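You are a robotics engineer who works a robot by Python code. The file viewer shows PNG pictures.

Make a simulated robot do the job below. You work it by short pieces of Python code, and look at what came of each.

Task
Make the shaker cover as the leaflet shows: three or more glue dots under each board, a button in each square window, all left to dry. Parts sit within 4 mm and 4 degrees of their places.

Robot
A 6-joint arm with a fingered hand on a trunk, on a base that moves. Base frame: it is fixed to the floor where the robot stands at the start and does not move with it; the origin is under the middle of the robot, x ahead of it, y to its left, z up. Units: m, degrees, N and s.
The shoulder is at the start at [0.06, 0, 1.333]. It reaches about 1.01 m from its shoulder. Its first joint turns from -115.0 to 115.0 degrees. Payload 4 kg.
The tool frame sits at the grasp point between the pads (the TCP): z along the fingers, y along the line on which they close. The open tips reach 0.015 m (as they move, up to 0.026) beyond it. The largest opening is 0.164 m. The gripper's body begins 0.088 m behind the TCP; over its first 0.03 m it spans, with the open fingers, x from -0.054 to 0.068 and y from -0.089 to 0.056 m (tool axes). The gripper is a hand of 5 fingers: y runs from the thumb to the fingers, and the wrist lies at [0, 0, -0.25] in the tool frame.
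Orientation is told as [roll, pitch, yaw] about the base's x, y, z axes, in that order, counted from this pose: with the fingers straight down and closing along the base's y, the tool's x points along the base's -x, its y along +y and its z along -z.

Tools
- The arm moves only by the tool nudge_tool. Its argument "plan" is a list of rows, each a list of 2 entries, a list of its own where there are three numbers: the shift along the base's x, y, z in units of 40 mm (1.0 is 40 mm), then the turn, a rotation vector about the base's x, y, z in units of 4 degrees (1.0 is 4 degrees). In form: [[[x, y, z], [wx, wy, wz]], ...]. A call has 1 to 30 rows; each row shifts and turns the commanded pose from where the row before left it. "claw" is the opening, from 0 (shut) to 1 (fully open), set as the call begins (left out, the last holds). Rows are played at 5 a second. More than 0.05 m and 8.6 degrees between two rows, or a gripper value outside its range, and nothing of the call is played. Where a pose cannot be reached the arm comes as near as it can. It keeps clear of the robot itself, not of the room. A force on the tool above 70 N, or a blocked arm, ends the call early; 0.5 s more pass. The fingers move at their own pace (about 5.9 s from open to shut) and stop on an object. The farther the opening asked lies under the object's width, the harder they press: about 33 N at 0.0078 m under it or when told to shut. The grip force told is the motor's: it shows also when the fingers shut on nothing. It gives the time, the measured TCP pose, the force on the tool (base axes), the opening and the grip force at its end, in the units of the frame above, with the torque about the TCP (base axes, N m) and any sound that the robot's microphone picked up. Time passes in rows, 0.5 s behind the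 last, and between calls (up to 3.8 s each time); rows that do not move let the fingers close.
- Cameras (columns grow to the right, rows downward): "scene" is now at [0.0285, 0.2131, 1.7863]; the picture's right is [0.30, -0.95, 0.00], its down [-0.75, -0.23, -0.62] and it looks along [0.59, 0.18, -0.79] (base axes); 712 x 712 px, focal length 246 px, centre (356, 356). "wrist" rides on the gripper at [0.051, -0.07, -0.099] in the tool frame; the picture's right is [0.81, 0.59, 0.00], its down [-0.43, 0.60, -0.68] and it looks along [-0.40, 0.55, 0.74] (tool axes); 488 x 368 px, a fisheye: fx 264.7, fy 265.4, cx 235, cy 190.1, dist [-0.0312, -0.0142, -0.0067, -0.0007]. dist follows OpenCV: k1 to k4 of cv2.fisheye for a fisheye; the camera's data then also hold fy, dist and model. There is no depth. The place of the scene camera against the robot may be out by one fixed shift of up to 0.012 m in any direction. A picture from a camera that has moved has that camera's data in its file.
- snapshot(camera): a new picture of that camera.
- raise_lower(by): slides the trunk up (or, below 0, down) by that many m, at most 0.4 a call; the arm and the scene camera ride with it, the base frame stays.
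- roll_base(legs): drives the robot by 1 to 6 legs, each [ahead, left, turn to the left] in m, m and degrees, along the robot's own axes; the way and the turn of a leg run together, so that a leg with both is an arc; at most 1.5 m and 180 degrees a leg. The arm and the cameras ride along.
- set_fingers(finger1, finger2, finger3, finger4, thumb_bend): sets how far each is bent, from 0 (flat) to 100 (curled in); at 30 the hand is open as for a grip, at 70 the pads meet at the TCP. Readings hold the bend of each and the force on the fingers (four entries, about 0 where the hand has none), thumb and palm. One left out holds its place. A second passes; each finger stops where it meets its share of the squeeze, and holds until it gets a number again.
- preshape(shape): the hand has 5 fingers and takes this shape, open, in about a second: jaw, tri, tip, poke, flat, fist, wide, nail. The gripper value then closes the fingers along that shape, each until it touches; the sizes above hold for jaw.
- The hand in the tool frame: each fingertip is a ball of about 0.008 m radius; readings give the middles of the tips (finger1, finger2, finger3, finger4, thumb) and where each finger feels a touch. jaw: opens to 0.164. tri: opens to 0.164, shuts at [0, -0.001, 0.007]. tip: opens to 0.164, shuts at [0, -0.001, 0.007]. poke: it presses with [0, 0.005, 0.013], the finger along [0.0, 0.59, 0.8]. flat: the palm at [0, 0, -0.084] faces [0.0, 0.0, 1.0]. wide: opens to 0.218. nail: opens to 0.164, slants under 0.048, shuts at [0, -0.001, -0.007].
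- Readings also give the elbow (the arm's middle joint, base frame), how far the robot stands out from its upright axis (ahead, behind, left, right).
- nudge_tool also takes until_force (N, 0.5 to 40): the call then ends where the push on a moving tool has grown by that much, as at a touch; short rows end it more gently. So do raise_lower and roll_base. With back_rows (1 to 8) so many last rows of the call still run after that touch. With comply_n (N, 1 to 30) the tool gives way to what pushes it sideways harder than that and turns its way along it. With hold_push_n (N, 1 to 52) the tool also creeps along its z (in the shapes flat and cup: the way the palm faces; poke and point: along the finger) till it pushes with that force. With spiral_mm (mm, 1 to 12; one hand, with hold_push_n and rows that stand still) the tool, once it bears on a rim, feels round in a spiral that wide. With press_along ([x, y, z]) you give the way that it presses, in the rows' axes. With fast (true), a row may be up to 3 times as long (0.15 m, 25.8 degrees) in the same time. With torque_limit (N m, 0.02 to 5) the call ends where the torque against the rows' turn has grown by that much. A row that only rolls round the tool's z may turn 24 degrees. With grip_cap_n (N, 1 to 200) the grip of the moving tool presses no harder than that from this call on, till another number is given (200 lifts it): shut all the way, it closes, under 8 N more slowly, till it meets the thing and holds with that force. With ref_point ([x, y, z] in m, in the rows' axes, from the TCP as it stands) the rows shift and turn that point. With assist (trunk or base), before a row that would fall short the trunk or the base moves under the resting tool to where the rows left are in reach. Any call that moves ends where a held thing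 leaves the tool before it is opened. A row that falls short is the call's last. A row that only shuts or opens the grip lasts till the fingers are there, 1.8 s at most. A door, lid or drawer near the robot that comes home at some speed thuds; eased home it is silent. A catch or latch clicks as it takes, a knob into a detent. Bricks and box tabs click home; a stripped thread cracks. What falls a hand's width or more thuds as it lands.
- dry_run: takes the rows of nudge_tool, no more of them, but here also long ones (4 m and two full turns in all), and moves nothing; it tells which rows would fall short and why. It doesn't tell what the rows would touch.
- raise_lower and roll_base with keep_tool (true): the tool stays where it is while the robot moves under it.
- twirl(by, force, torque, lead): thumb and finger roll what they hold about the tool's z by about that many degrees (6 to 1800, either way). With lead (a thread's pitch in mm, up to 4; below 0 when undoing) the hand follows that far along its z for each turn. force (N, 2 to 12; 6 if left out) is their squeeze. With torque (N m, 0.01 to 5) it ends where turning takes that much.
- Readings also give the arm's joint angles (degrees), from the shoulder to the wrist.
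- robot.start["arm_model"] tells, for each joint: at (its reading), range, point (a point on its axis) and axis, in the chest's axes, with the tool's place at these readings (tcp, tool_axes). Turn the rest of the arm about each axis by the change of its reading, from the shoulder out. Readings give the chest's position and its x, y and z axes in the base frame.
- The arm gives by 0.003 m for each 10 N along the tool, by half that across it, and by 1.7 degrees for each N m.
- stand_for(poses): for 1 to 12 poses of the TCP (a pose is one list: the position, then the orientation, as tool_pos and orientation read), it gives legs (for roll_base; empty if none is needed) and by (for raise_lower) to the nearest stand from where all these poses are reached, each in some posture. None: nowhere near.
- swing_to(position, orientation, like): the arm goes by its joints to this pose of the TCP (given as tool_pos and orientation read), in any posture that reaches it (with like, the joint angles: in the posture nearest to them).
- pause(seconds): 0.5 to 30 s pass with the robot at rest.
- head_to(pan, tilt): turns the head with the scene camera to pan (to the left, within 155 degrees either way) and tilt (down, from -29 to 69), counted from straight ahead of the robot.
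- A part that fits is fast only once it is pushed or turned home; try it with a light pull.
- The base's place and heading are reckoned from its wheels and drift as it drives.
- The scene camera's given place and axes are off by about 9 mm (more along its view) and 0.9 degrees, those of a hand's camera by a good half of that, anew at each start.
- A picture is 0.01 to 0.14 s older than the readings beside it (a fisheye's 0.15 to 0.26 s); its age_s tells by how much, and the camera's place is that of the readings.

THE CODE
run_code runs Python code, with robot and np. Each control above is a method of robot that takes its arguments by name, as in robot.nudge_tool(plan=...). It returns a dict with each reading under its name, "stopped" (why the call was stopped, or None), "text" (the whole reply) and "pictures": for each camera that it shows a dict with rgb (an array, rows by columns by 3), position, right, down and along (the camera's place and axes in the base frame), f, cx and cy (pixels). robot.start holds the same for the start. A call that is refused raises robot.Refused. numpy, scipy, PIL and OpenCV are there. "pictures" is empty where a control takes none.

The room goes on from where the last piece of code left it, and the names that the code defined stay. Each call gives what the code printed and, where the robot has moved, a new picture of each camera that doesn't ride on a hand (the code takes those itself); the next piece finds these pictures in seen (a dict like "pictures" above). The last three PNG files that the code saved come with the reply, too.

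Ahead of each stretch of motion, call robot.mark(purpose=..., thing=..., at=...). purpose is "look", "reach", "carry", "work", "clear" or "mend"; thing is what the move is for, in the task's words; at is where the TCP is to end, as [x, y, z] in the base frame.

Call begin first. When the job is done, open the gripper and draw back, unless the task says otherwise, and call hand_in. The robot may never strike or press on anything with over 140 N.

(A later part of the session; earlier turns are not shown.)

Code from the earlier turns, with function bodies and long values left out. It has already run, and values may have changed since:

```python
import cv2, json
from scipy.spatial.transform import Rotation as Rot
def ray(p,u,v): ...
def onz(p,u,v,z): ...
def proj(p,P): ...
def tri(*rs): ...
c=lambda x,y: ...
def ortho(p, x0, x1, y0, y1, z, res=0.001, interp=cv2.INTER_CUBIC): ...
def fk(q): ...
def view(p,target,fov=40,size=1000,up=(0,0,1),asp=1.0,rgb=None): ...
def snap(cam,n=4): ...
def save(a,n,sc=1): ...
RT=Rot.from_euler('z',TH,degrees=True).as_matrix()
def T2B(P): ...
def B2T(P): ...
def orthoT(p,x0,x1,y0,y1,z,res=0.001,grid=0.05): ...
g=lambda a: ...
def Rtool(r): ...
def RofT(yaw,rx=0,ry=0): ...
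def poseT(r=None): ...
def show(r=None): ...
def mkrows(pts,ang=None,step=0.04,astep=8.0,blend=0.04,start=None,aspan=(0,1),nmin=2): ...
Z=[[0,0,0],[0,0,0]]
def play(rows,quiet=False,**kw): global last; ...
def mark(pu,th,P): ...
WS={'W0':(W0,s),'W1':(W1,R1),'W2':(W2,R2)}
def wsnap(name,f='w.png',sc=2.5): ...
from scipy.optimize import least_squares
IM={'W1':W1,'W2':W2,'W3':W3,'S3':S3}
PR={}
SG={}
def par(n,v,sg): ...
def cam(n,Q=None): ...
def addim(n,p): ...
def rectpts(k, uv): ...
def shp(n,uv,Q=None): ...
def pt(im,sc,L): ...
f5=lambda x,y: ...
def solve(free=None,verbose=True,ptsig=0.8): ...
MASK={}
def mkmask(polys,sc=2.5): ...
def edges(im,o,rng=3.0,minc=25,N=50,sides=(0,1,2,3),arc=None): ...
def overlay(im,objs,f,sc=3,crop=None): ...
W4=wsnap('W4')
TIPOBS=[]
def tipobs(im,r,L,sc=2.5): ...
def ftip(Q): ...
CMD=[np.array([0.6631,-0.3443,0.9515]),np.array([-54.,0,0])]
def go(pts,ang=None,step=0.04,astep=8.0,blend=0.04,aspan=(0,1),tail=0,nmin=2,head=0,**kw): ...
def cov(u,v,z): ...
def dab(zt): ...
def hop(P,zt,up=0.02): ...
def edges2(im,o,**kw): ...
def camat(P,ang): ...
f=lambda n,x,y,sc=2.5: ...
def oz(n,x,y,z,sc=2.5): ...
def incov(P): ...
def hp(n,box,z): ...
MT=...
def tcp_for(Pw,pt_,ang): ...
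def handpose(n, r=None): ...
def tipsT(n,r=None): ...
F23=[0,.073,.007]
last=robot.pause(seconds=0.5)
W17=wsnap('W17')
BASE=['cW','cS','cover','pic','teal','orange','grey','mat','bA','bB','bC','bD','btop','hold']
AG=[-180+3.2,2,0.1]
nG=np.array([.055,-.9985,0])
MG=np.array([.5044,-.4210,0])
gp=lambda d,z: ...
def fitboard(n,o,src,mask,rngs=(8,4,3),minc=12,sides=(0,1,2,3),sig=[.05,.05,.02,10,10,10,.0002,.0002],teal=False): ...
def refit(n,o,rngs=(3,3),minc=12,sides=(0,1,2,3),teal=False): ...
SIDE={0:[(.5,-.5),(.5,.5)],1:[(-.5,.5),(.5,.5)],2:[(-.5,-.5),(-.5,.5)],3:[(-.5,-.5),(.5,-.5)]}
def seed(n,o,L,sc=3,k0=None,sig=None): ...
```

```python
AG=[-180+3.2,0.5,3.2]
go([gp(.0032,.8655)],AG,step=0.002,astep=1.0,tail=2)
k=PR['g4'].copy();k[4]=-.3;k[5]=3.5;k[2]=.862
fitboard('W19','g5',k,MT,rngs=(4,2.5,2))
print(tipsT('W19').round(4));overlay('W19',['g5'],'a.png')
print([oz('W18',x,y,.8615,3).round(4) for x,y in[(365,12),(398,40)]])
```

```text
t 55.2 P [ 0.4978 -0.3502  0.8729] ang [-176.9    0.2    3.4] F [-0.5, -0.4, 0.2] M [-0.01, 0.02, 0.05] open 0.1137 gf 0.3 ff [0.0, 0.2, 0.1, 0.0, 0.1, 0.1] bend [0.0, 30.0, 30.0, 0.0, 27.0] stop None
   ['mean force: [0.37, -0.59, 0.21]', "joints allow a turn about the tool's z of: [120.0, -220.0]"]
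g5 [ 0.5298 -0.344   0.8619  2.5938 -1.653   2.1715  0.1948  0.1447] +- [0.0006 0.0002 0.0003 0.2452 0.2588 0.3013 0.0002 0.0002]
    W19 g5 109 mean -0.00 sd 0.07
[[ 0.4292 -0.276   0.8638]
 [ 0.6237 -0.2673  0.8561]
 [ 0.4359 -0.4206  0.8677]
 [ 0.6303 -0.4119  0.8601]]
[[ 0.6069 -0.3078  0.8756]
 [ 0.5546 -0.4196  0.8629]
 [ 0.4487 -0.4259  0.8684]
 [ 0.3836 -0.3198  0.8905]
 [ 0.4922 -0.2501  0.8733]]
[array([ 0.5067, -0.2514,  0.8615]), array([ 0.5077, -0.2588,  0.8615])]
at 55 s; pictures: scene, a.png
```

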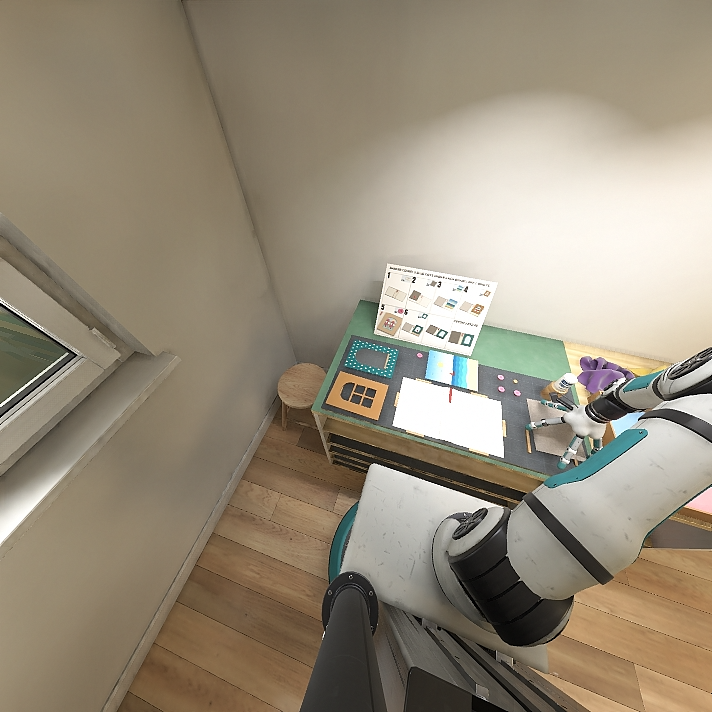

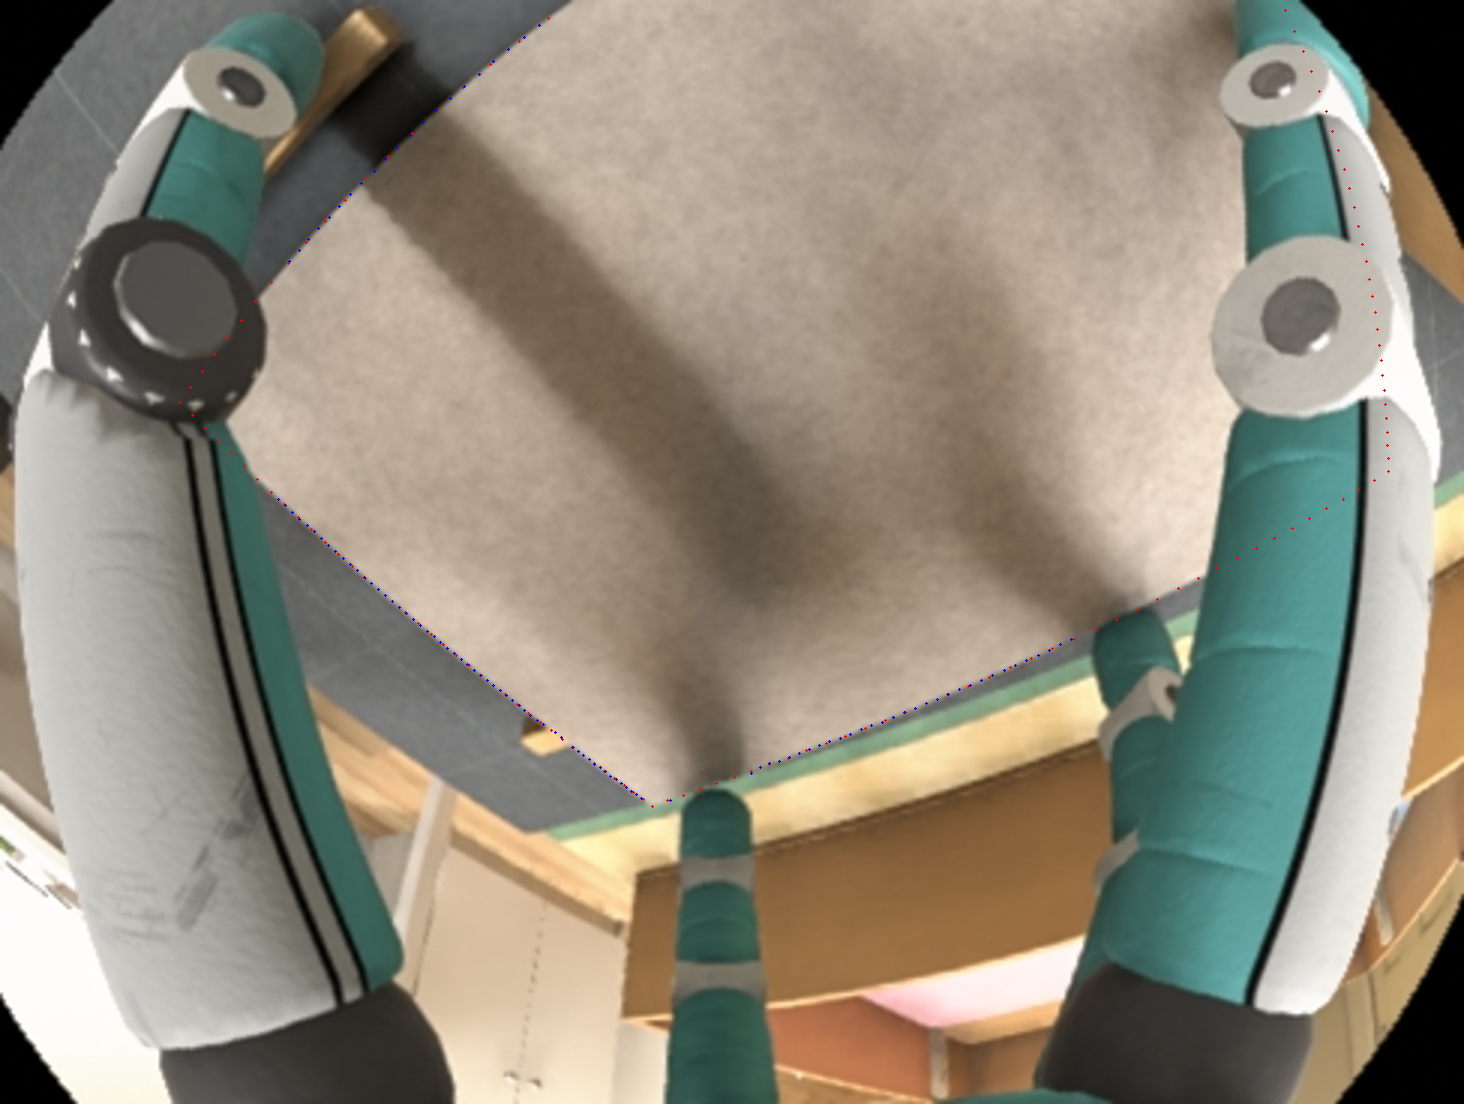

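```python
def drawballs(n,r,idx,sc=8,half=28):
    c_=cam(n);out=[]
    for i in idx:
        C=T2B(tipsT(n,r)[i]);d=C-c_['position'];d/=np.linalg.norm(d);a=np.cross(d,[0,0,1]);a/=np.linalg.norm(a);b=np.cross(d,a)
        t=np.linspace(0,6.283,40)[:,None];uv=proj(c_,C+.008*(np.cos(t)*a+np.sin(t)*b));u0,v0=proj(c_,C)[0].round().astype(int)
        im=np.pad(c_['rgb'],((60,60),(60,60),(0,0)))[v0-half+60:v0+half+60,u0-half+60:u0+half+60];im=cv2.resize(g(im),None,fx=sc,fy=sc,interpolation=cv2.INTER_CUBIC)
        for q in uv: cv2.circle(im,tuple(((q-[u0-half,v0-half]+.5)*sc).astype(int).tolist()),1,(255,0,0),-1)
        out.append(im)
    return np.hstack(out)
save(np.vstack([drawballs('W19',last,[1,2,4]),drawballs('W17',WS['W17'][1],[1,2,4]),drawballs('W4',WS['W4'][1],[0,1,3])]),'a.png')
```

```text
at 55 s; pictures: a.png
```

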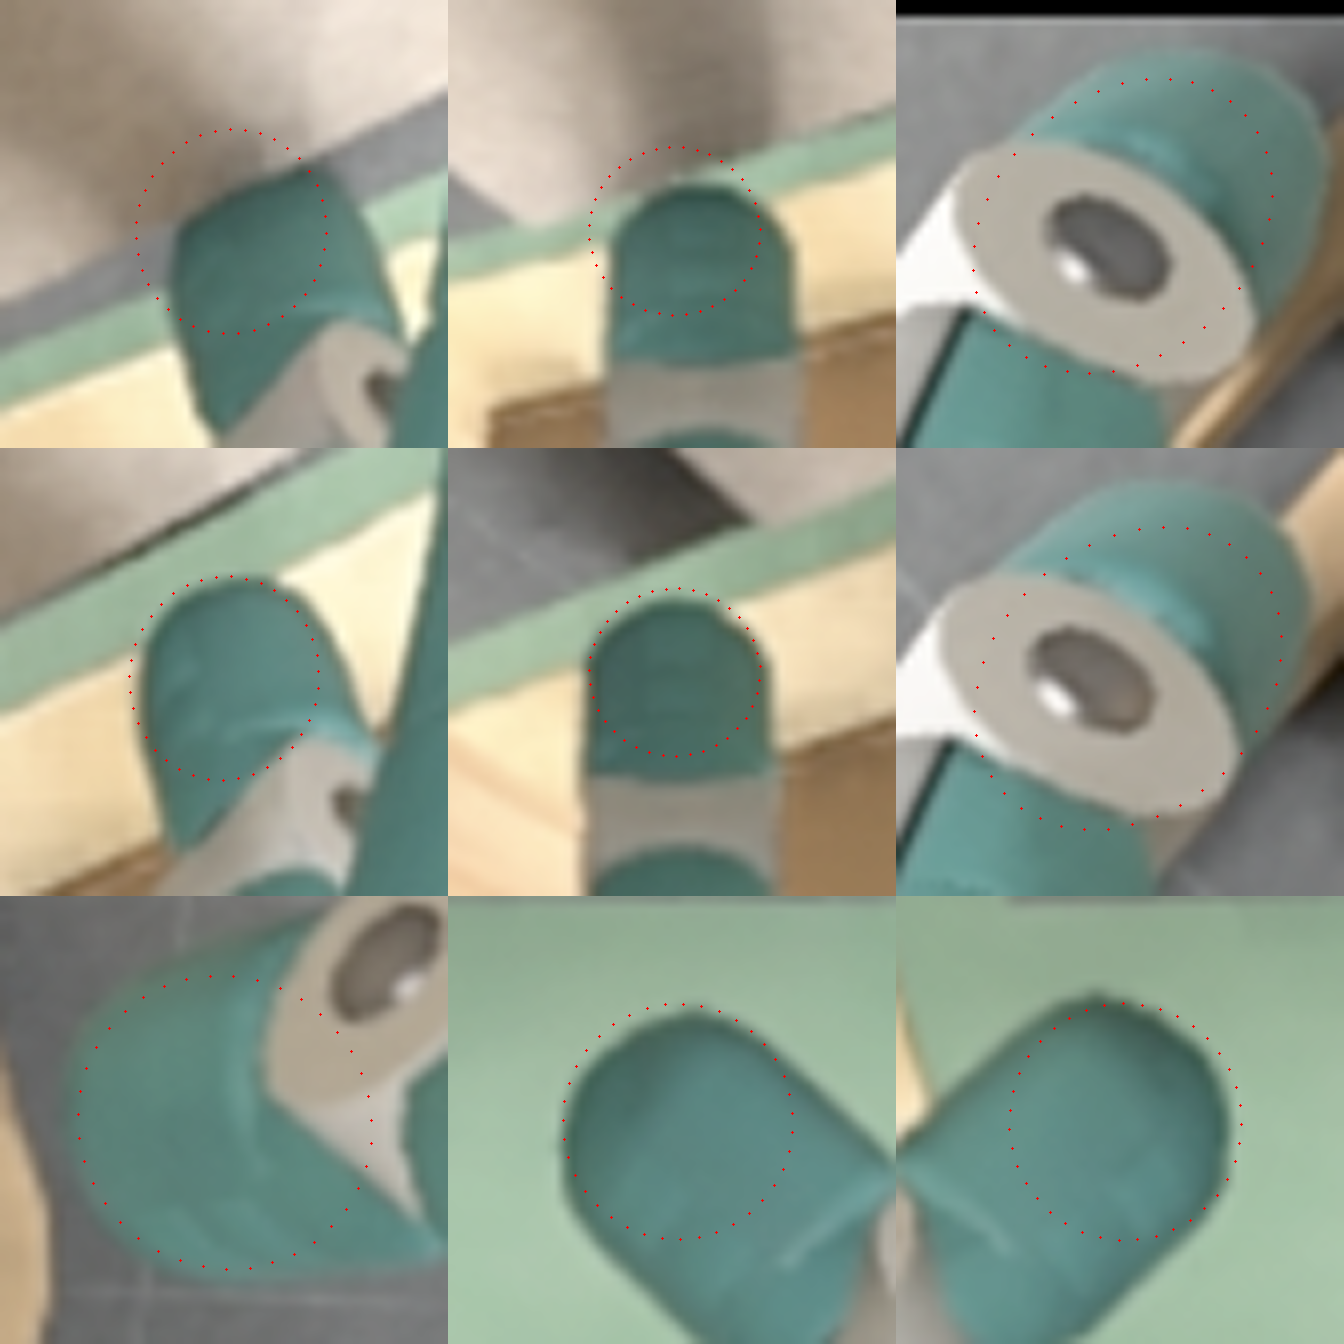

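```python
for n,(p_,r_) in WS.items():
    M=Rtool(r_);print(n,(M.T@(p_['position']-r_['tool_pos'])).round(4),(M.T@p_['along']).round(4),(M.T@p_['right']).round(4),r_['orientation'],p_['age_s'])
print(last['fingertips'])
```

```text
W0 [ 0.0513 -0.0699 -0.0981] [-0.3983  0.5465  0.7367] [0.8088 0.5881 0.001 ] [0.1, 0.1, 0.0] 0.237
W1 [ 0.052  -0.0694 -0.1002] [-0.4005  0.5486  0.7339] [0.808  0.5891 0.0006] [-0.1, 0.3, 15.6] 0.244
W2 [ 0.0508 -0.0703 -0.0991] [-0.3991  0.5494  0.7342] [0.8092 0.5874 0.0002] [-0.1, 0.2, 15.5] 0.244
W3 [ 0.0496 -0.0692 -0.0996] [-0.3977  0.5499  0.7344] [ 0.8084  0.5887 -0.003 ] [-0.3, -0.3, -38.2] 0.247
W4 [ 0.0493 -0.0699 -0.0983] [-0.3977  0.5484  0.7356] [ 0.8086  0.5883 -0.0013] [0.2, 0.2, -38.5] 0.247
W5 [ 0.0508 -0.0712 -0.0994] [-0.3986  0.5481  0.7355] [0.8093 0.5875 0.0008] [0.1, 0.2, -38.5] 0.247
W6 [ 0.05   -0.0691 -0.1002] [-0.4     0.547   0.7354] [0.8074 0.5901 0.0003] [0.2, 0.1, -38.5] 0.247
W7 [ 0.0491 -0.0697 -0.0988] [-0.3996  0.5479  0.7349] [0.809  0.5879 0.0016] [0.2, 0.1, -38.5] 0.224
W8 [ 0.0502 -0.0706 -0.0995] [-0.3977  0.5487  0.7354] [ 0.8093  0.5874 -0.0008] [0.1, 0.1, -38.5] 0.231
W12 [ 0.0501 -0.071  -0.0994] [-0.3967  0.5468  0.7373] [ 0.8092  0.5875 -0.0002] [0.1, -0.2, -38.5] 0.231
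W13 [ 0.0499 -0.0695 -0.0976] [-0.3966  0.5469  0.7373] [ 0.809   0.5877 -0.0008] [0.1, -0.2, -38.5] 0.231
W14 [ 0.0494 -0.0708 -0.0992] [-0.3964  0.545   0.7388] [ 0.8086  0.5885 -0.0004] [0.2, -0.3, -38.5] 0.255
W15 [ 0.0508 -0.0689 -0.0989] [-0.4005  0.5493  0.7335] [0.809  0.5878 0.0015] [0.1, -0.1, -164.4] 0.255
W16 [ 0.0509 -0.0695 -0.0978] [-0.3985  0.5485  0.735 ] [ 0.809   0.5879 -0.0001] [-1.8, -0.1, -164.5] 0.249
W17 [ 0.0509 -0.0695 -0.0977] [-0.3994  0.5489  0.7343] [0.809  0.5878 0.0006] [-1.8, 0.0, -164.5] 0.225
W18 [ 0.0522 -0.0688 -0.0989] [-0.3981  0.5471  0.7364] [ 0.8087  0.5882 -0.    ] [-1.9, -0.3, -161.5] 0.249
W19 [ 0.0519 -0.067  -0.0996] [-0.3993  0.549   0.7344] [0.8088 0.588  0.    ] [-0.4, -3.4, -161.3] 0.249
[[0.1109, -0.0365, -0.009], [0.0535, 0.0725, 0.0063], [-0.0527, 0.073, 0.0071], [-0.1132, -0.0366, -0.0107], [-0.0002, -0.1002, 0.0003]]
at 55 s; pictures: none, as the robot has not moved
```

```python
def orth(M): u_,_,v_=np.linalg.svd(M);return u_@v_
camM=lambda p:orth(np.stack([p['right'],p['down'],p['along']],1))
TC=np.mean([Rtool(r_).T@(p_['position']-r_['tool_pos']) for p_,r_ in WS.values()],0);TC=(TC+[.051,-.07,-.099])/2
MC=orth(np.mean([Rtool(r_).T@camM(p_) for p_,r_ in WS.values()],0));print(TC)
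obs=[]
for n,L in [('W17',[(1,(12,2),(.0531,.073,.007)),(2,(4,14),(-.0531,.073,.007))]),('W4',[(0,(-3,3),(.0402,-.0131,.007)),(1,(0,8),(.0249,.0342,.007)),(3,(-10,-3),(-.0402,-.0131,.007))])]:
    for i,off,Pn in L: obs.append((np.array(Pn),proj(cam(n),T2B(tipsT(n,WS[n][1])[i]))[0]+np.array(off)/8))
IM['Wt']=dict(W4,position=TC,right=MC[:,0],down=MC[:,1],along=MC[:,2])
TIPOBS[:]=[('Wt',P,px) for P,px in obs]
def fuse(p,r):
    M=Rtool(r);q=dict(p);M2=orth(camM(p)+M@MC)
    q.update(position=(p['position']+np.array(r['tool_pos'])+M@TC)/2,right=M2[:,0],down=M2[:,1],along=M2[:,2]);return q
for n,(p_,r_) in WS.items():
    if n in IM: IM[n]=fuse(p_,r_)
def wsnap(name,f='w.png',sc=2.5):
    p=snap('wrist');WS[name]=(p,last)
    if f: save(p['rgb'],f,sc)
    return fuse(p,last)
def handpose(n,r=None):
    p=IM[n];e=PR['e'+n];M=Rot.from_rotvec(np.radians(e[3:])).as_matrix()@camM(p)@MC.T
    return B2T(p['position']+e[:3]-M@TC),RT.T@M
print((ftip(PR)*1.2).round(1))
solve(BASE+['e'+n for n in['S3','W1','W2','W3','W4','W5','W6','W7','W8','W10','W11','W12','W13','W15']])
print((ftip(PR)*1.2).round(1))
def inboard(o,P):
    k=PR[o];M=Rot.from_rotvec(np.radians([k[4],k[5],0])).as_matrix()@Rot.from_euler('z',k[3],degrees=True).as_matrix();return (np.array(P)-k[:3])@M
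for n,o in[('W17','g3'),('W18','g4'),('W19','g5')]:
    refit(n,o,(2,));print(tipsT(n,WS[n][1])[[1,2,4]].round(4));print('in board',inboard(o,tipsT(n,WS[n][1])[[1,2,4]]).round(4))
```

```text
[ 0.05076798 -0.06983373 -0.0989788 ]
[-2.7 -1.4 -0.5 -2.4 -3.6  1.  -1.8  0.9  0.4 -0. ]
cW [-0.0018 -0.0013  0.0051  0.399  -0.0228 -0.1424  0.0002] +- [0.0002 0.0002 0.0002 0.0548 0.0541 0.0393 0.0008]
cS [ 0.0063  0.0109  0.0005 -0.9973 -0.1877 -0.7317 -0.0005] +- [0.0025 0.0024 0.0028 0.1817 0.1926 0.1369 0.0028]
cover [0.4731 0.0025 0.8551 1.0211 0.0006 0.0009 0.2054 0.3598] +- [0.0003 0.0003 0.0004 0.0592 0.0099 0.01   0.0003 0.0004]
pic [ 0.6634  0.0073  0.8626 91.0112  0.0014 -0.0004  0.1957  0.1462] +- [0.0004 0.0003 0.0004 0.0782 0.0099 0.01   0.0003 0.0003]
teal [ 0.6169  0.3267  0.8614 90.5891 -0.002  -0.0005  0.1971  0.1458] +- [0.0006 0.0007 0.0005 0.0959 0.01   0.01   0.0006 0.0003]
orange [ 0.44    0.3293  0.8658 88.7432  0.0007  0.0005  0.196   0.1457] +- [0.0004 0.0007 0.0004 0.0804 0.01   0.01   0.0005 0.0003]
grey [ 0.4986 -0.348   0.8613  0.0071 -4.5528  0.0426  0.1946  0.1446] +- [0.0004 0.0004 0.0004 0.0727 0.1588 0.1385 0.0004 0.0003]
mat [ 0.5453  0.0039  0.8508  0.9996  0.0004 -0.0004  0.3716  0.8801] +- [0.002  0.0005 0.0019 0.0815 0.01   0.01   0.0033 0.0019]
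bA [ 0.6291 -0.2293  0.8643  0.0109] +- [0.0004 0.0003 0.0004 0.0001]
bB [ 0.6281 -0.1743  0.8643  0.0109] +- [0.0004 0.0003 0.0004 0.0001]
bC [ 0.6832 -0.1733  0.8642  0.0109] +- [0.0004 0.0004 0.0004 0.0001]
bD [0.6977 0.1403 0.8563 0.0109] +- [0.0008 0.0006 0.0006 0.0002]
btop [ 0.6608 -0.3433  0.9777  0.0194] +- [0.0011 0.0005 0.0009 0.0002]
hold [ 0.6612 -0.3436  0.9182  0.0259] +- [0.0007 0.0004 0.0007 0.0002]
[-2.8 -1.2 -1.  -2.2 -4.   0.9 -2.2  1.1 -0.4  0.1]
g3 [ 0.5299 -0.3474  0.8607  3.2183 -4.0067 -0.1302  0.1948  0.1447] +- [0.0003 0.0002 0.0002 0.165  0.2467 0.195  0.0002 0.0002]
    W17 g3 135 mean 0.00 sd 0.07
[[ 0.4286 -0.2808  0.8558]
 [ 0.6231 -0.2699  0.8555]
 [ 0.4367 -0.425   0.8659]
 [ 0.6312 -0.414   0.8656]]
[[ 0.5267 -0.4323  0.8714]
 [ 0.4205 -0.4326  0.8707]
 [ 0.4733 -0.2598  0.8828]]
in board [[-0.008  -0.0851  0.0048]
 [-0.1141 -0.0794  0.0042]
 [-0.0517  0.089   0.0283]]
g4 [ 0.53   -0.3437  0.8605  2.3782 -2.2168  1.5147  0.1948  0.1447] +- [0.0006 0.0002 0.0003 0.2197 0.2593 0.3035 0.0002 0.0002]
    W18 g4 110 mean 0.00 sd 0.07
[[ 0.4297 -0.2754  0.8605]
 [ 0.6243 -0.2675  0.8551]
 [ 0.4357 -0.4199  0.866 ]
 [ 0.6303 -0.412   0.8605]]
[[ 0.5565 -0.4216  0.8647]
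 [ 0.4504 -0.4275  0.8644]
 [ 0.4942 -0.2522  0.8768]]
in board [[ 0.0231 -0.0791  0.0019]
 [-0.083  -0.0804 -0.0014]
 [-0.0325  0.0923  0.0188]]
g5 [ 0.5319 -0.3432  0.8618  1.6365 -0.7946  3.1961  0.1948  0.1447] +- [0.0206 0.0242 0.0162 6.1996 5.6205 4.9068 0.0002 0.0002]
    W19 g5 71 mean 0.00 sd 0.06
[[ 0.4326 -0.2737  0.8663]
 [ 0.627  -0.2682  0.8554]
 [ 0.4368 -0.4183  0.8681]
 [ 0.6312 -0.4128  0.8572]]
[[ 0.5552 -0.4211  0.8633]
 [ 0.4493 -0.4273  0.8688]
 [ 0.4928 -0.2516  0.8736]]
in board [[ 0.021  -0.0785  0.0018]
 [-0.0852 -0.0818  0.0013]
 [-0.0371  0.0926  0.0109]]
at 55 s; pictures: none, as the robot has not moved
```

```python
TOFF=np.array([.0009,.0006,0])
def tipsT(n,r=None):
    r=r or WS[n][1];P,M=handpose(n);return P+(np.array(r['fingertips'])+TOFF)@M.T
nG=np.array([.043,-.999,0]);MG=np.array([.529,-.4164,0])
A1=[-177.4,-0.3,-0.8];A2=[-177.4,-0.4,2.4]
gp=lambda d,z,A:tcp_for(MG+nG*d+[0,0,z],F23,A)
mark('mend','grey board',gp(.004,.8643,A2))
rows=mkrows([CMD[0]+nG*.004+[.003,0,.001],gp(.011,.8678,A1)],A1,step=.009,astep=1.5,blend=.003,start=CMD)
rows+=mkrows([gp(.0057,.8678,A1)],A1,step=.003,start=[gp(.011,.8678,A1),np.array(A1)])
rows+=mkrows([gp(.004,.8643,A2)],A2,step=.002,astep=1.,start=[gp(.0057,.8678,A1),np.array(A1)])+[Z]
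print(len(rows));play(rows);CMD[:]=[gp(.004,.8643,A2),np.array(A2)]
k=PR['g4'].copy();k[1]+=.003;k[4]=-.8;k[5]=3.;k[2]=.8615
fitboard('W20','g6',k,MT,rngs=(5,4,3))
print(tipsT('W20').round(4));print(inboard('g6',tipsT('W20')[[1,2,4]]).round(4));overlay('W20',['g6'],'a.png')
```

```text
14
t 58.1 P [ 0.5252 -0.3479  0.87  ] ang [-177.4   -0.6    2.6] F [-0.1, -1.0, 0.5] M [0.01, -0.03, 0.02] open 0.1137 gf 0.0 ff [0.1, 0.2, 0.1, 0.0, 0.0, 0.0] bend [0.0, 30.0, 30.0, 0.0, 27.0] stop None
   ["joints allow a turn about the tool's z of: [120.0, -220.0]"]
g6 [ 0.5297 -0.3418  0.861   2.1682 -1.8871  2.555   0.1948  0.1447] +- [0.0003 0.0001 0.0002 0.1509 0.1936 0.1639 0.0002 0.0002]
    W20 g6 108 mean -0.00 sd 0.09
[[ 0.4296 -0.2731  0.8632]
 [ 0.6241 -0.2659  0.8543]
 [ 0.4352 -0.4176  0.8677]
 [ 0.6297 -0.4104  0.8588]]
[[ 0.6353 -0.3078  0.8745]
 [ 0.5821 -0.4194  0.8629]
 [ 0.4761 -0.4245  0.867 ]
 [ 0.4117 -0.3175  0.8865]
 [ 0.5212 -0.2492  0.8697]]
[[ 0.0494 -0.0796  0.0017]
 [-0.0568 -0.0808  0.0008]
 [-0.0055  0.0926  0.0113]]
at 58 s; pictures: scene, a.png
```

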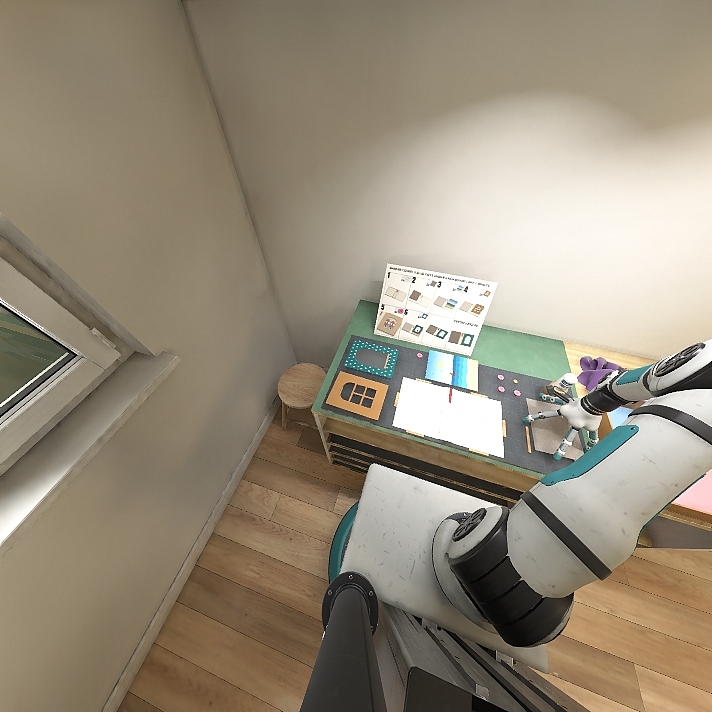

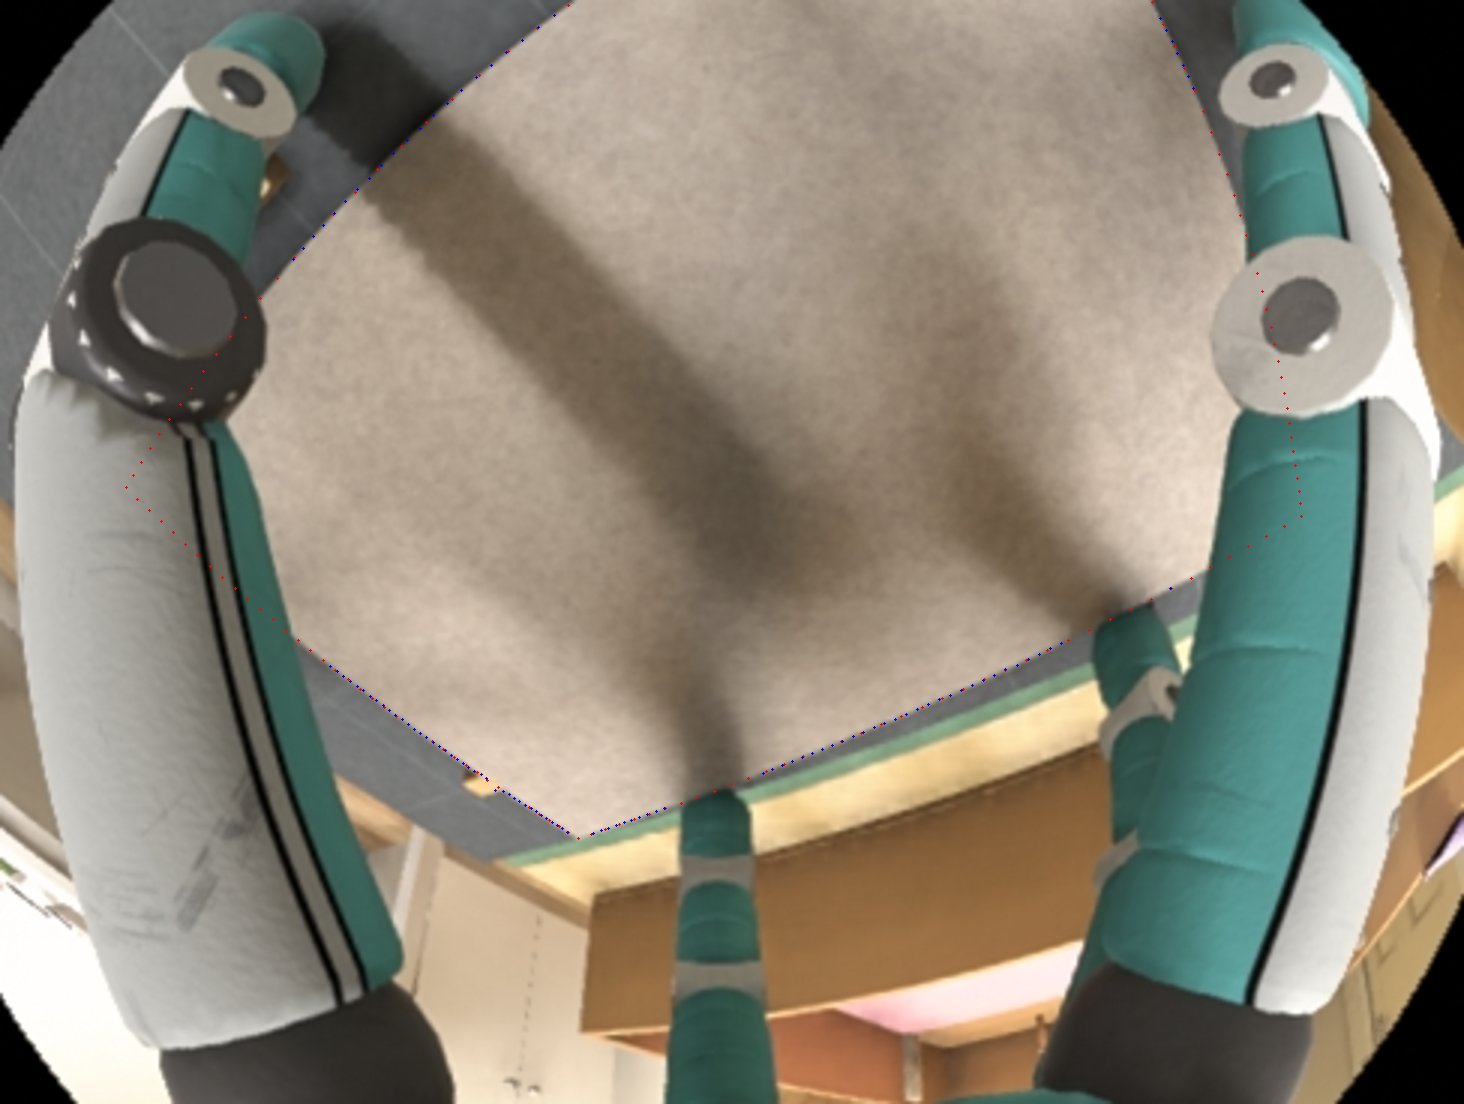

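```python
mark('reach','grey board',gp(.0032,.8626,A2))
go([gp(.0032,.8626,A2)],A2,step=.001)
last=robot.set_fingers(thumb_bend=37);show();print(last['fingertips'])
last=robot.pause(seconds=.5);show()
fitboard('W21','g7',PR['g6'],MT,rngs=(5,4,3))
print(tipsT('W21').round(4));print(inboard('g7',tipsT('W21')[[1,2,4]]).round(4));overlay('W21',['g7'],'a.png')
```

```text
t 58.9 P [ 0.5258 -0.3469  0.8711] ang [-177.5   -0.6    2.6] F [0.2, -1.3, 1.3] M [-0.06, -0.01, -0.02] open 0.1137 gf 0.1 ff [0.0, 0.1, 0.1, 0.0, 0.0, 0.0] bend [0.0, 30.0, 30.0, 0.0, 27.0] stop None
   ["joints allow a turn about the tool's z of: [120.0, -220.0]"]
t 59.8 P [ 0.5259 -0.3469  0.8712] ang [-177.4   -0.6    2.6] F [0.7, -0.7, 0.5] M [-0.01, -0.01, 0.03] open 0.1109 gf 0.5 ff [0.0, 0.1, 0.1, 0.1, 0.0, 0.0] bend [0.0, 30.0, 30.0, 0.0, 25.0] stop None
   ['mean force: [0.0, -0.37, 0.16]']
[[0.1109, -0.0365, -0.009], [0.0535, 0.0725, 0.0063], [-0.0527, 0.073, 0.0071], [-0.1132, -0.0366, -0.0107], [-0.0004, -0.0955, 0.0036]]
t 60.3 P [ 0.5259 -0.3469  0.8712] ang [-177.4   -0.6    2.6] F [-0.9, 0.1, 1.3] M [0.0, -0.02, 0.0] open 0.1109 gf 0.5 ff [0.1, 0.1, 0.2, 0.0, 0.0, 0.1] bend [0.0, 30.0, 30.0, 0.0, 25.0] stop None
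   ['mean force: [0.29, 0.03, 0.03]']
g7 [ 0.5308 -0.3405  0.8625  2.2861 -0.9795  2.8667  0.1948  0.1447] +- [0.0003 0.0001 0.0002 0.1563 0.2018 0.1618 0.0002 0.0002]
    W21 g7 104 mean 0.00 sd 0.09
[[ 0.4306 -0.272   0.8663]
 [ 0.6251 -0.2643  0.8565]
 [ 0.4365 -0.4166  0.8685]
 [ 0.6309 -0.4089  0.8587]]
[[ 0.6366 -0.3067  0.8744]
 [ 0.5835 -0.4183  0.8628]
 [ 0.4775 -0.4235  0.8667]
 [ 0.4131 -0.3165  0.8862]
 [ 0.5224 -0.2528  0.8663]]
[[ 0.0496 -0.0799  0.0016]
 [-0.0566 -0.0809  0.0002]
 [-0.0051  0.0878  0.0048]]
at 60 s; pictures: scene, a.png
```

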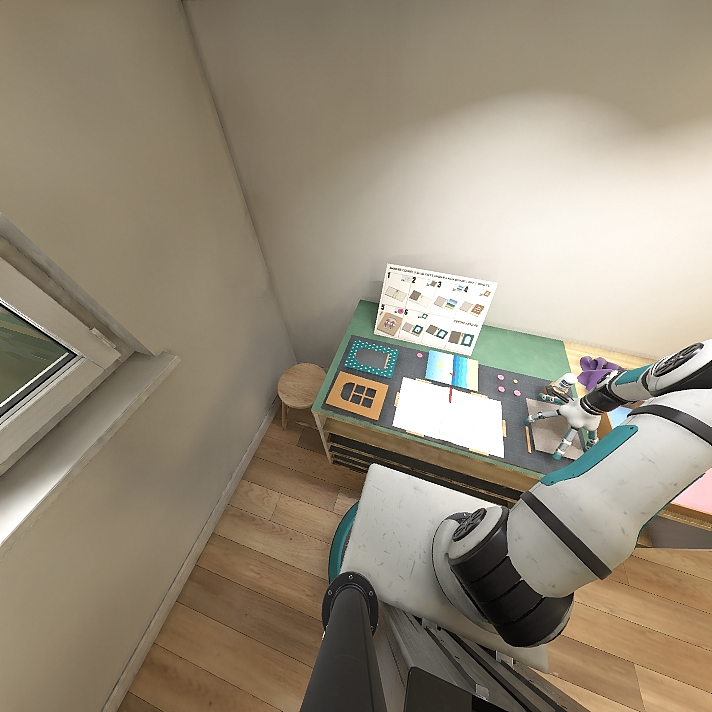

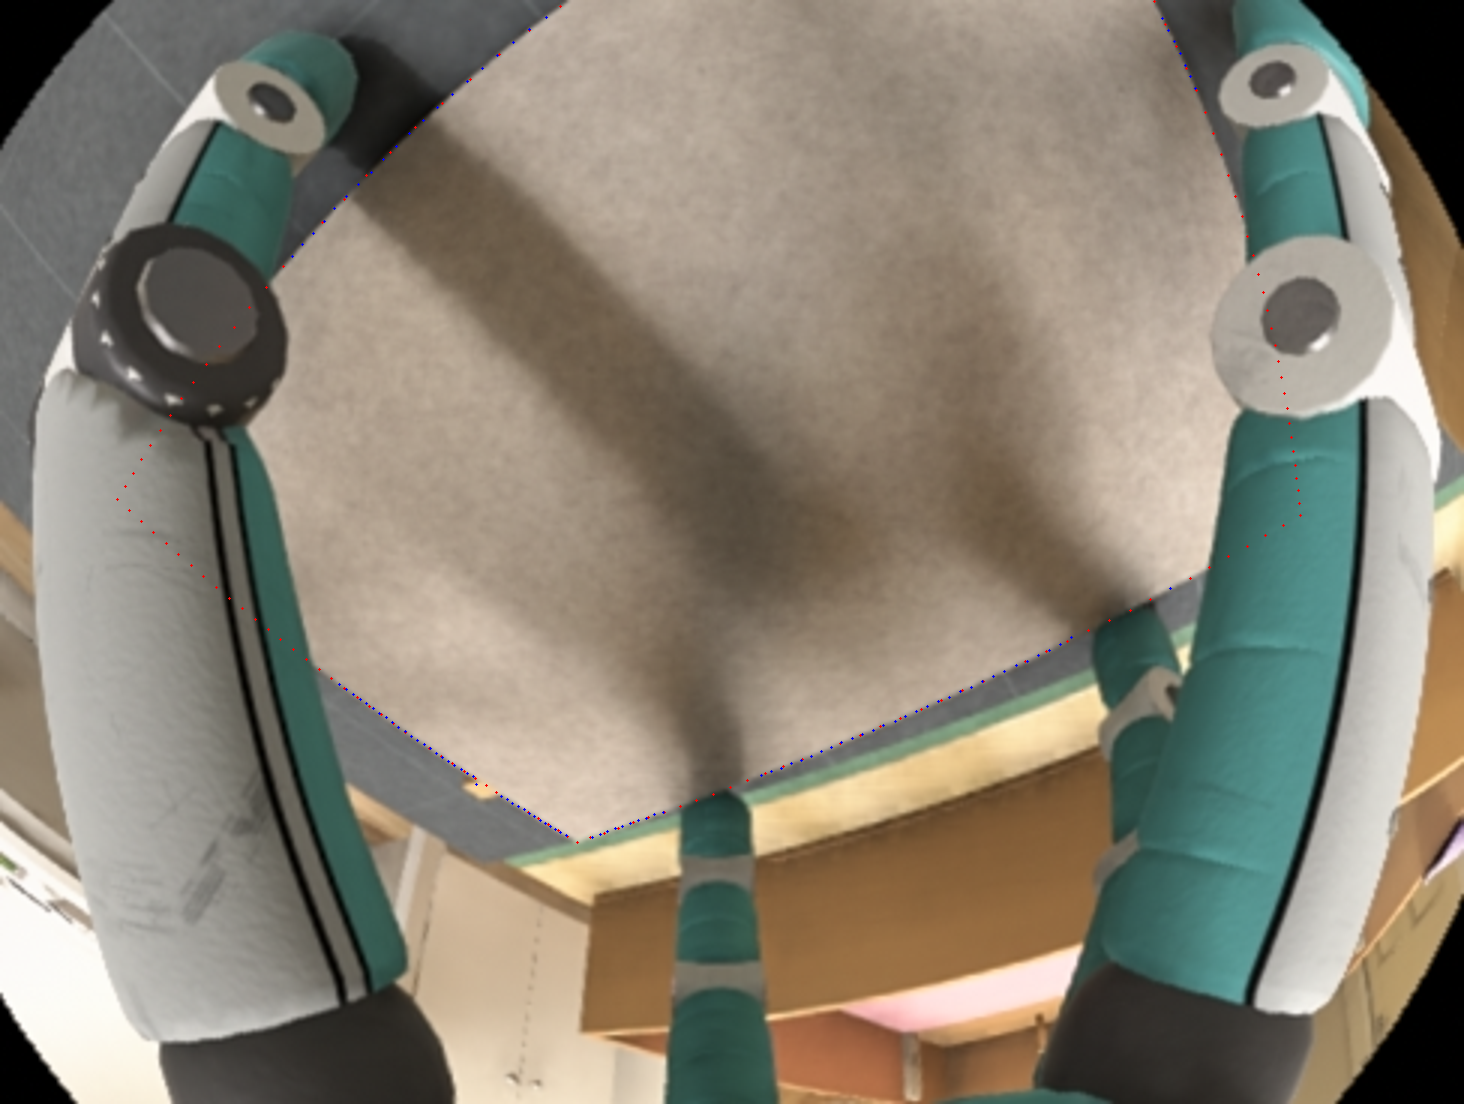

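```python
last=robot.preshape(shape='tri');show();print(last['fingertips'])
play([Z]*3,claw=0.8,grip_cap_n=6);print(last['fingertips'])
fitboard('W22','g8',PR['g7'],MT,rngs=(8,4,3))
print(tipsT('W22').round(4));print(inboard('g8',tipsT('W22')[[1,2,4]]).round(4));overlay('W22',['g8'],'a.png')
```

```text
t 61.2 P [ 0.5259 -0.3469  0.8712] ang [-177.4   -0.6    2.6] F [1.0, -0.9, 0.2] M [-0.01, 0.0, 0.0] open 0.1637 gf 0.2 ff [0.1, 0.0, 0.1, 0.1, 0.0, 0.0] bend [0.0, 30.0, 30.0, 0.0, 30.0] stop None
[[0.1109, -0.0365, -0.009], [0.0535, 0.0725, 0.0063], [-0.0527, 0.073, 0.0071], [-0.1132, -0.0366, -0.0107], [0.0004, -0.0901, 0.0081]]
t 62.7 P [ 0.5271 -0.3474  0.8699] ang [-177.6   -0.3    2.6] F [0.0, -1.0, 2.8] M [0.19, 0.04, -0.01] open 0.1425 gf 6.1 ff [0.6, 2.1, 0.9, 0.0, 2.2, 0.0] bend [18.0, 36.0, 37.0, 19.0, 36.0] stop None
   ['mean force: [0.08, -0.53, 1.14]', 'touch: [[0.0996, -0.0313, 0.0077], [0.0448, 0.0558, 0.0061], [-0.0452, 0.0549, 0.0088], -, [0.0036, -0.0801, 0.0147]]', "joints allow a turn about the tool's z of: [120.0, -220.0]"]
[[0.0993, -0.0317, 0.0001], [0.0457, 0.0616, 0.0069], [-0.0448, 0.0601, 0.0072], [-0.0982, -0.0316, -0.0003], [-0.0008, -0.0754, 0.0088]]
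g8 [ 0.5284 -0.3436  0.8549 -2.4906 -0.825   3.303   0.1949  0.1447] +- [0.0003 0.0004 0.0003 0.2726 0.2288 0.2316 0.0002 0.0002]
    W22 g8 103 mean -0.00 sd 0.10
[[ 0.4343 -0.2671  0.8592]
 [ 0.6286 -0.2756  0.8482]
 [ 0.4281 -0.4116  0.8617]
 [ 0.6224 -0.4202  0.8506]]
[[ 0.6253 -0.3126  0.8655]
 [ 0.5755 -0.4081  0.8615]
 [ 0.4851 -0.4105  0.8653]
 [ 0.4282 -0.3211  0.8748]
 [ 0.5231 -0.2733  0.8612]]
[[ 0.0495 -0.0625  0.0084]
 [-0.0408 -0.0688  0.0069]
 [-0.0087  0.07    0.0069]]
at 63 s; pictures: scene, a.png
```

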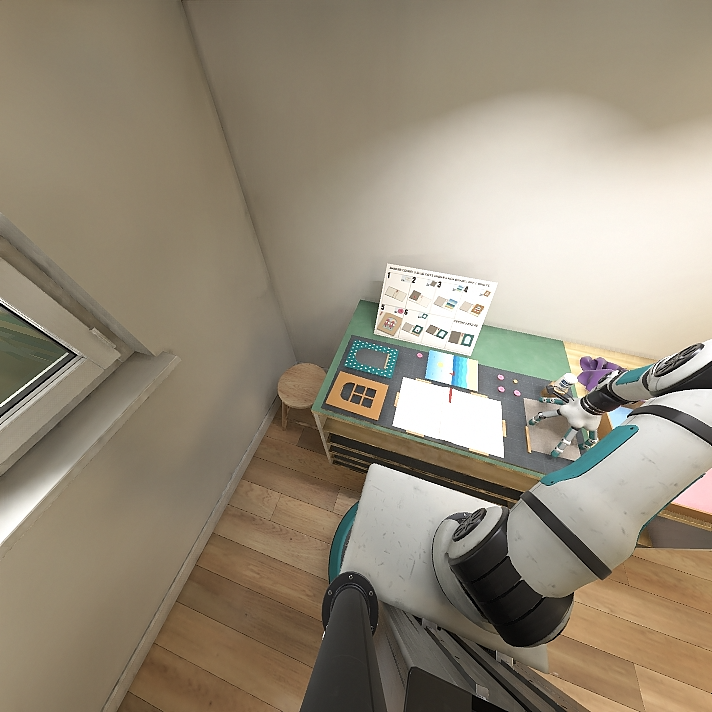

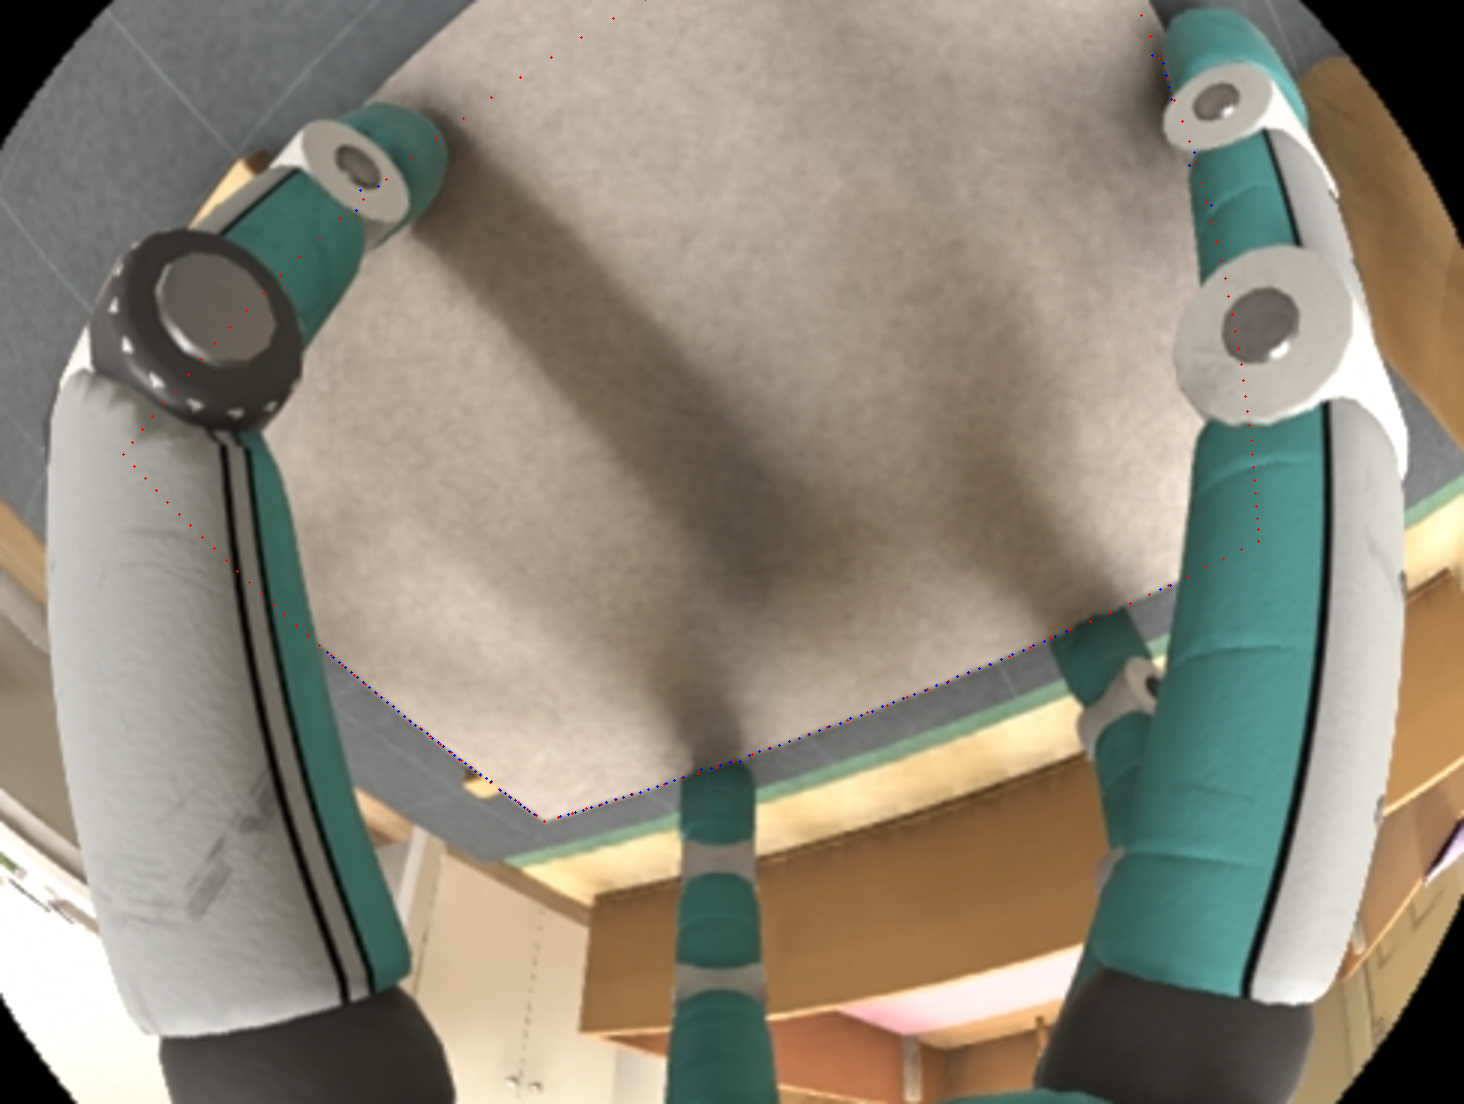

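```python
seed('W22','g8',[(1,(470,3)),(1,(420,48)),(1,(372,95)),(2,(325,650)),(2,(440,742)),(2,(535,815)),(3,(560,817)),(3,(800,738)),(3,(1000,659)),(3,(1170,585)),(0,(1151,3)),(0,(1162,30))])
m=MT.copy();m[30:90,60:152]=0;m[10:200,380:]=0;m[200:260,345:]=0;m[248:,222:256]=0;MASK['W22']=m
refit('W22','g8',(2.5,2.5))
print(tipsT('W22').round(4));print(inboard('g8',tipsT('W22')).round(4));overlay('W22',['g8'],'a.png')
S=snap('scene');addim('S22',S)
save(orthoT(cam('S22'),0.34,0.72,-0.5,-.1,0.86,0.0005),'b.png')
```

```text
seed [ 0.5286 -0.3314  0.8604  1.969  -4.1214 -0.2874  0.1948  0.1447] [-0.5  0.1  0.4 -0.3  0.8 -0.6 -0.   0.2 -0.6  0.3  1.1 -1.1]
g8 [ 0.5288 -0.3315  0.8604  1.7345 -4.0213 -0.1051  0.1948  0.1447] +- [0.0004 0.0002 0.0002 0.2061 0.2707 0.2018 0.0002 0.0002]
    W22 g8 81 mean -0.00 sd 0.07
[[ 0.4292 -0.2623  0.8553]
 [ 0.624  -0.2564  0.8553]
 [ 0.4336 -0.4066  0.8655]
 [ 0.6284 -0.4007  0.8654]]
[[ 0.6253 -0.3126  0.8655]
 [ 0.5755 -0.4081  0.8615]
 [ 0.4851 -0.4105  0.8653]
 [ 0.4282 -0.3211  0.8748]
 [ 0.5231 -0.2733  0.8612]]
[[ 0.097   0.0155  0.0063]
 [ 0.0443 -0.0779 -0.0043]
 [-0.0461 -0.0778 -0.0006]
 [-0.1003  0.0124  0.0153]
 [-0.0039  0.0582  0.0049]]
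at 63 s; pictures: a.png, b.png
```

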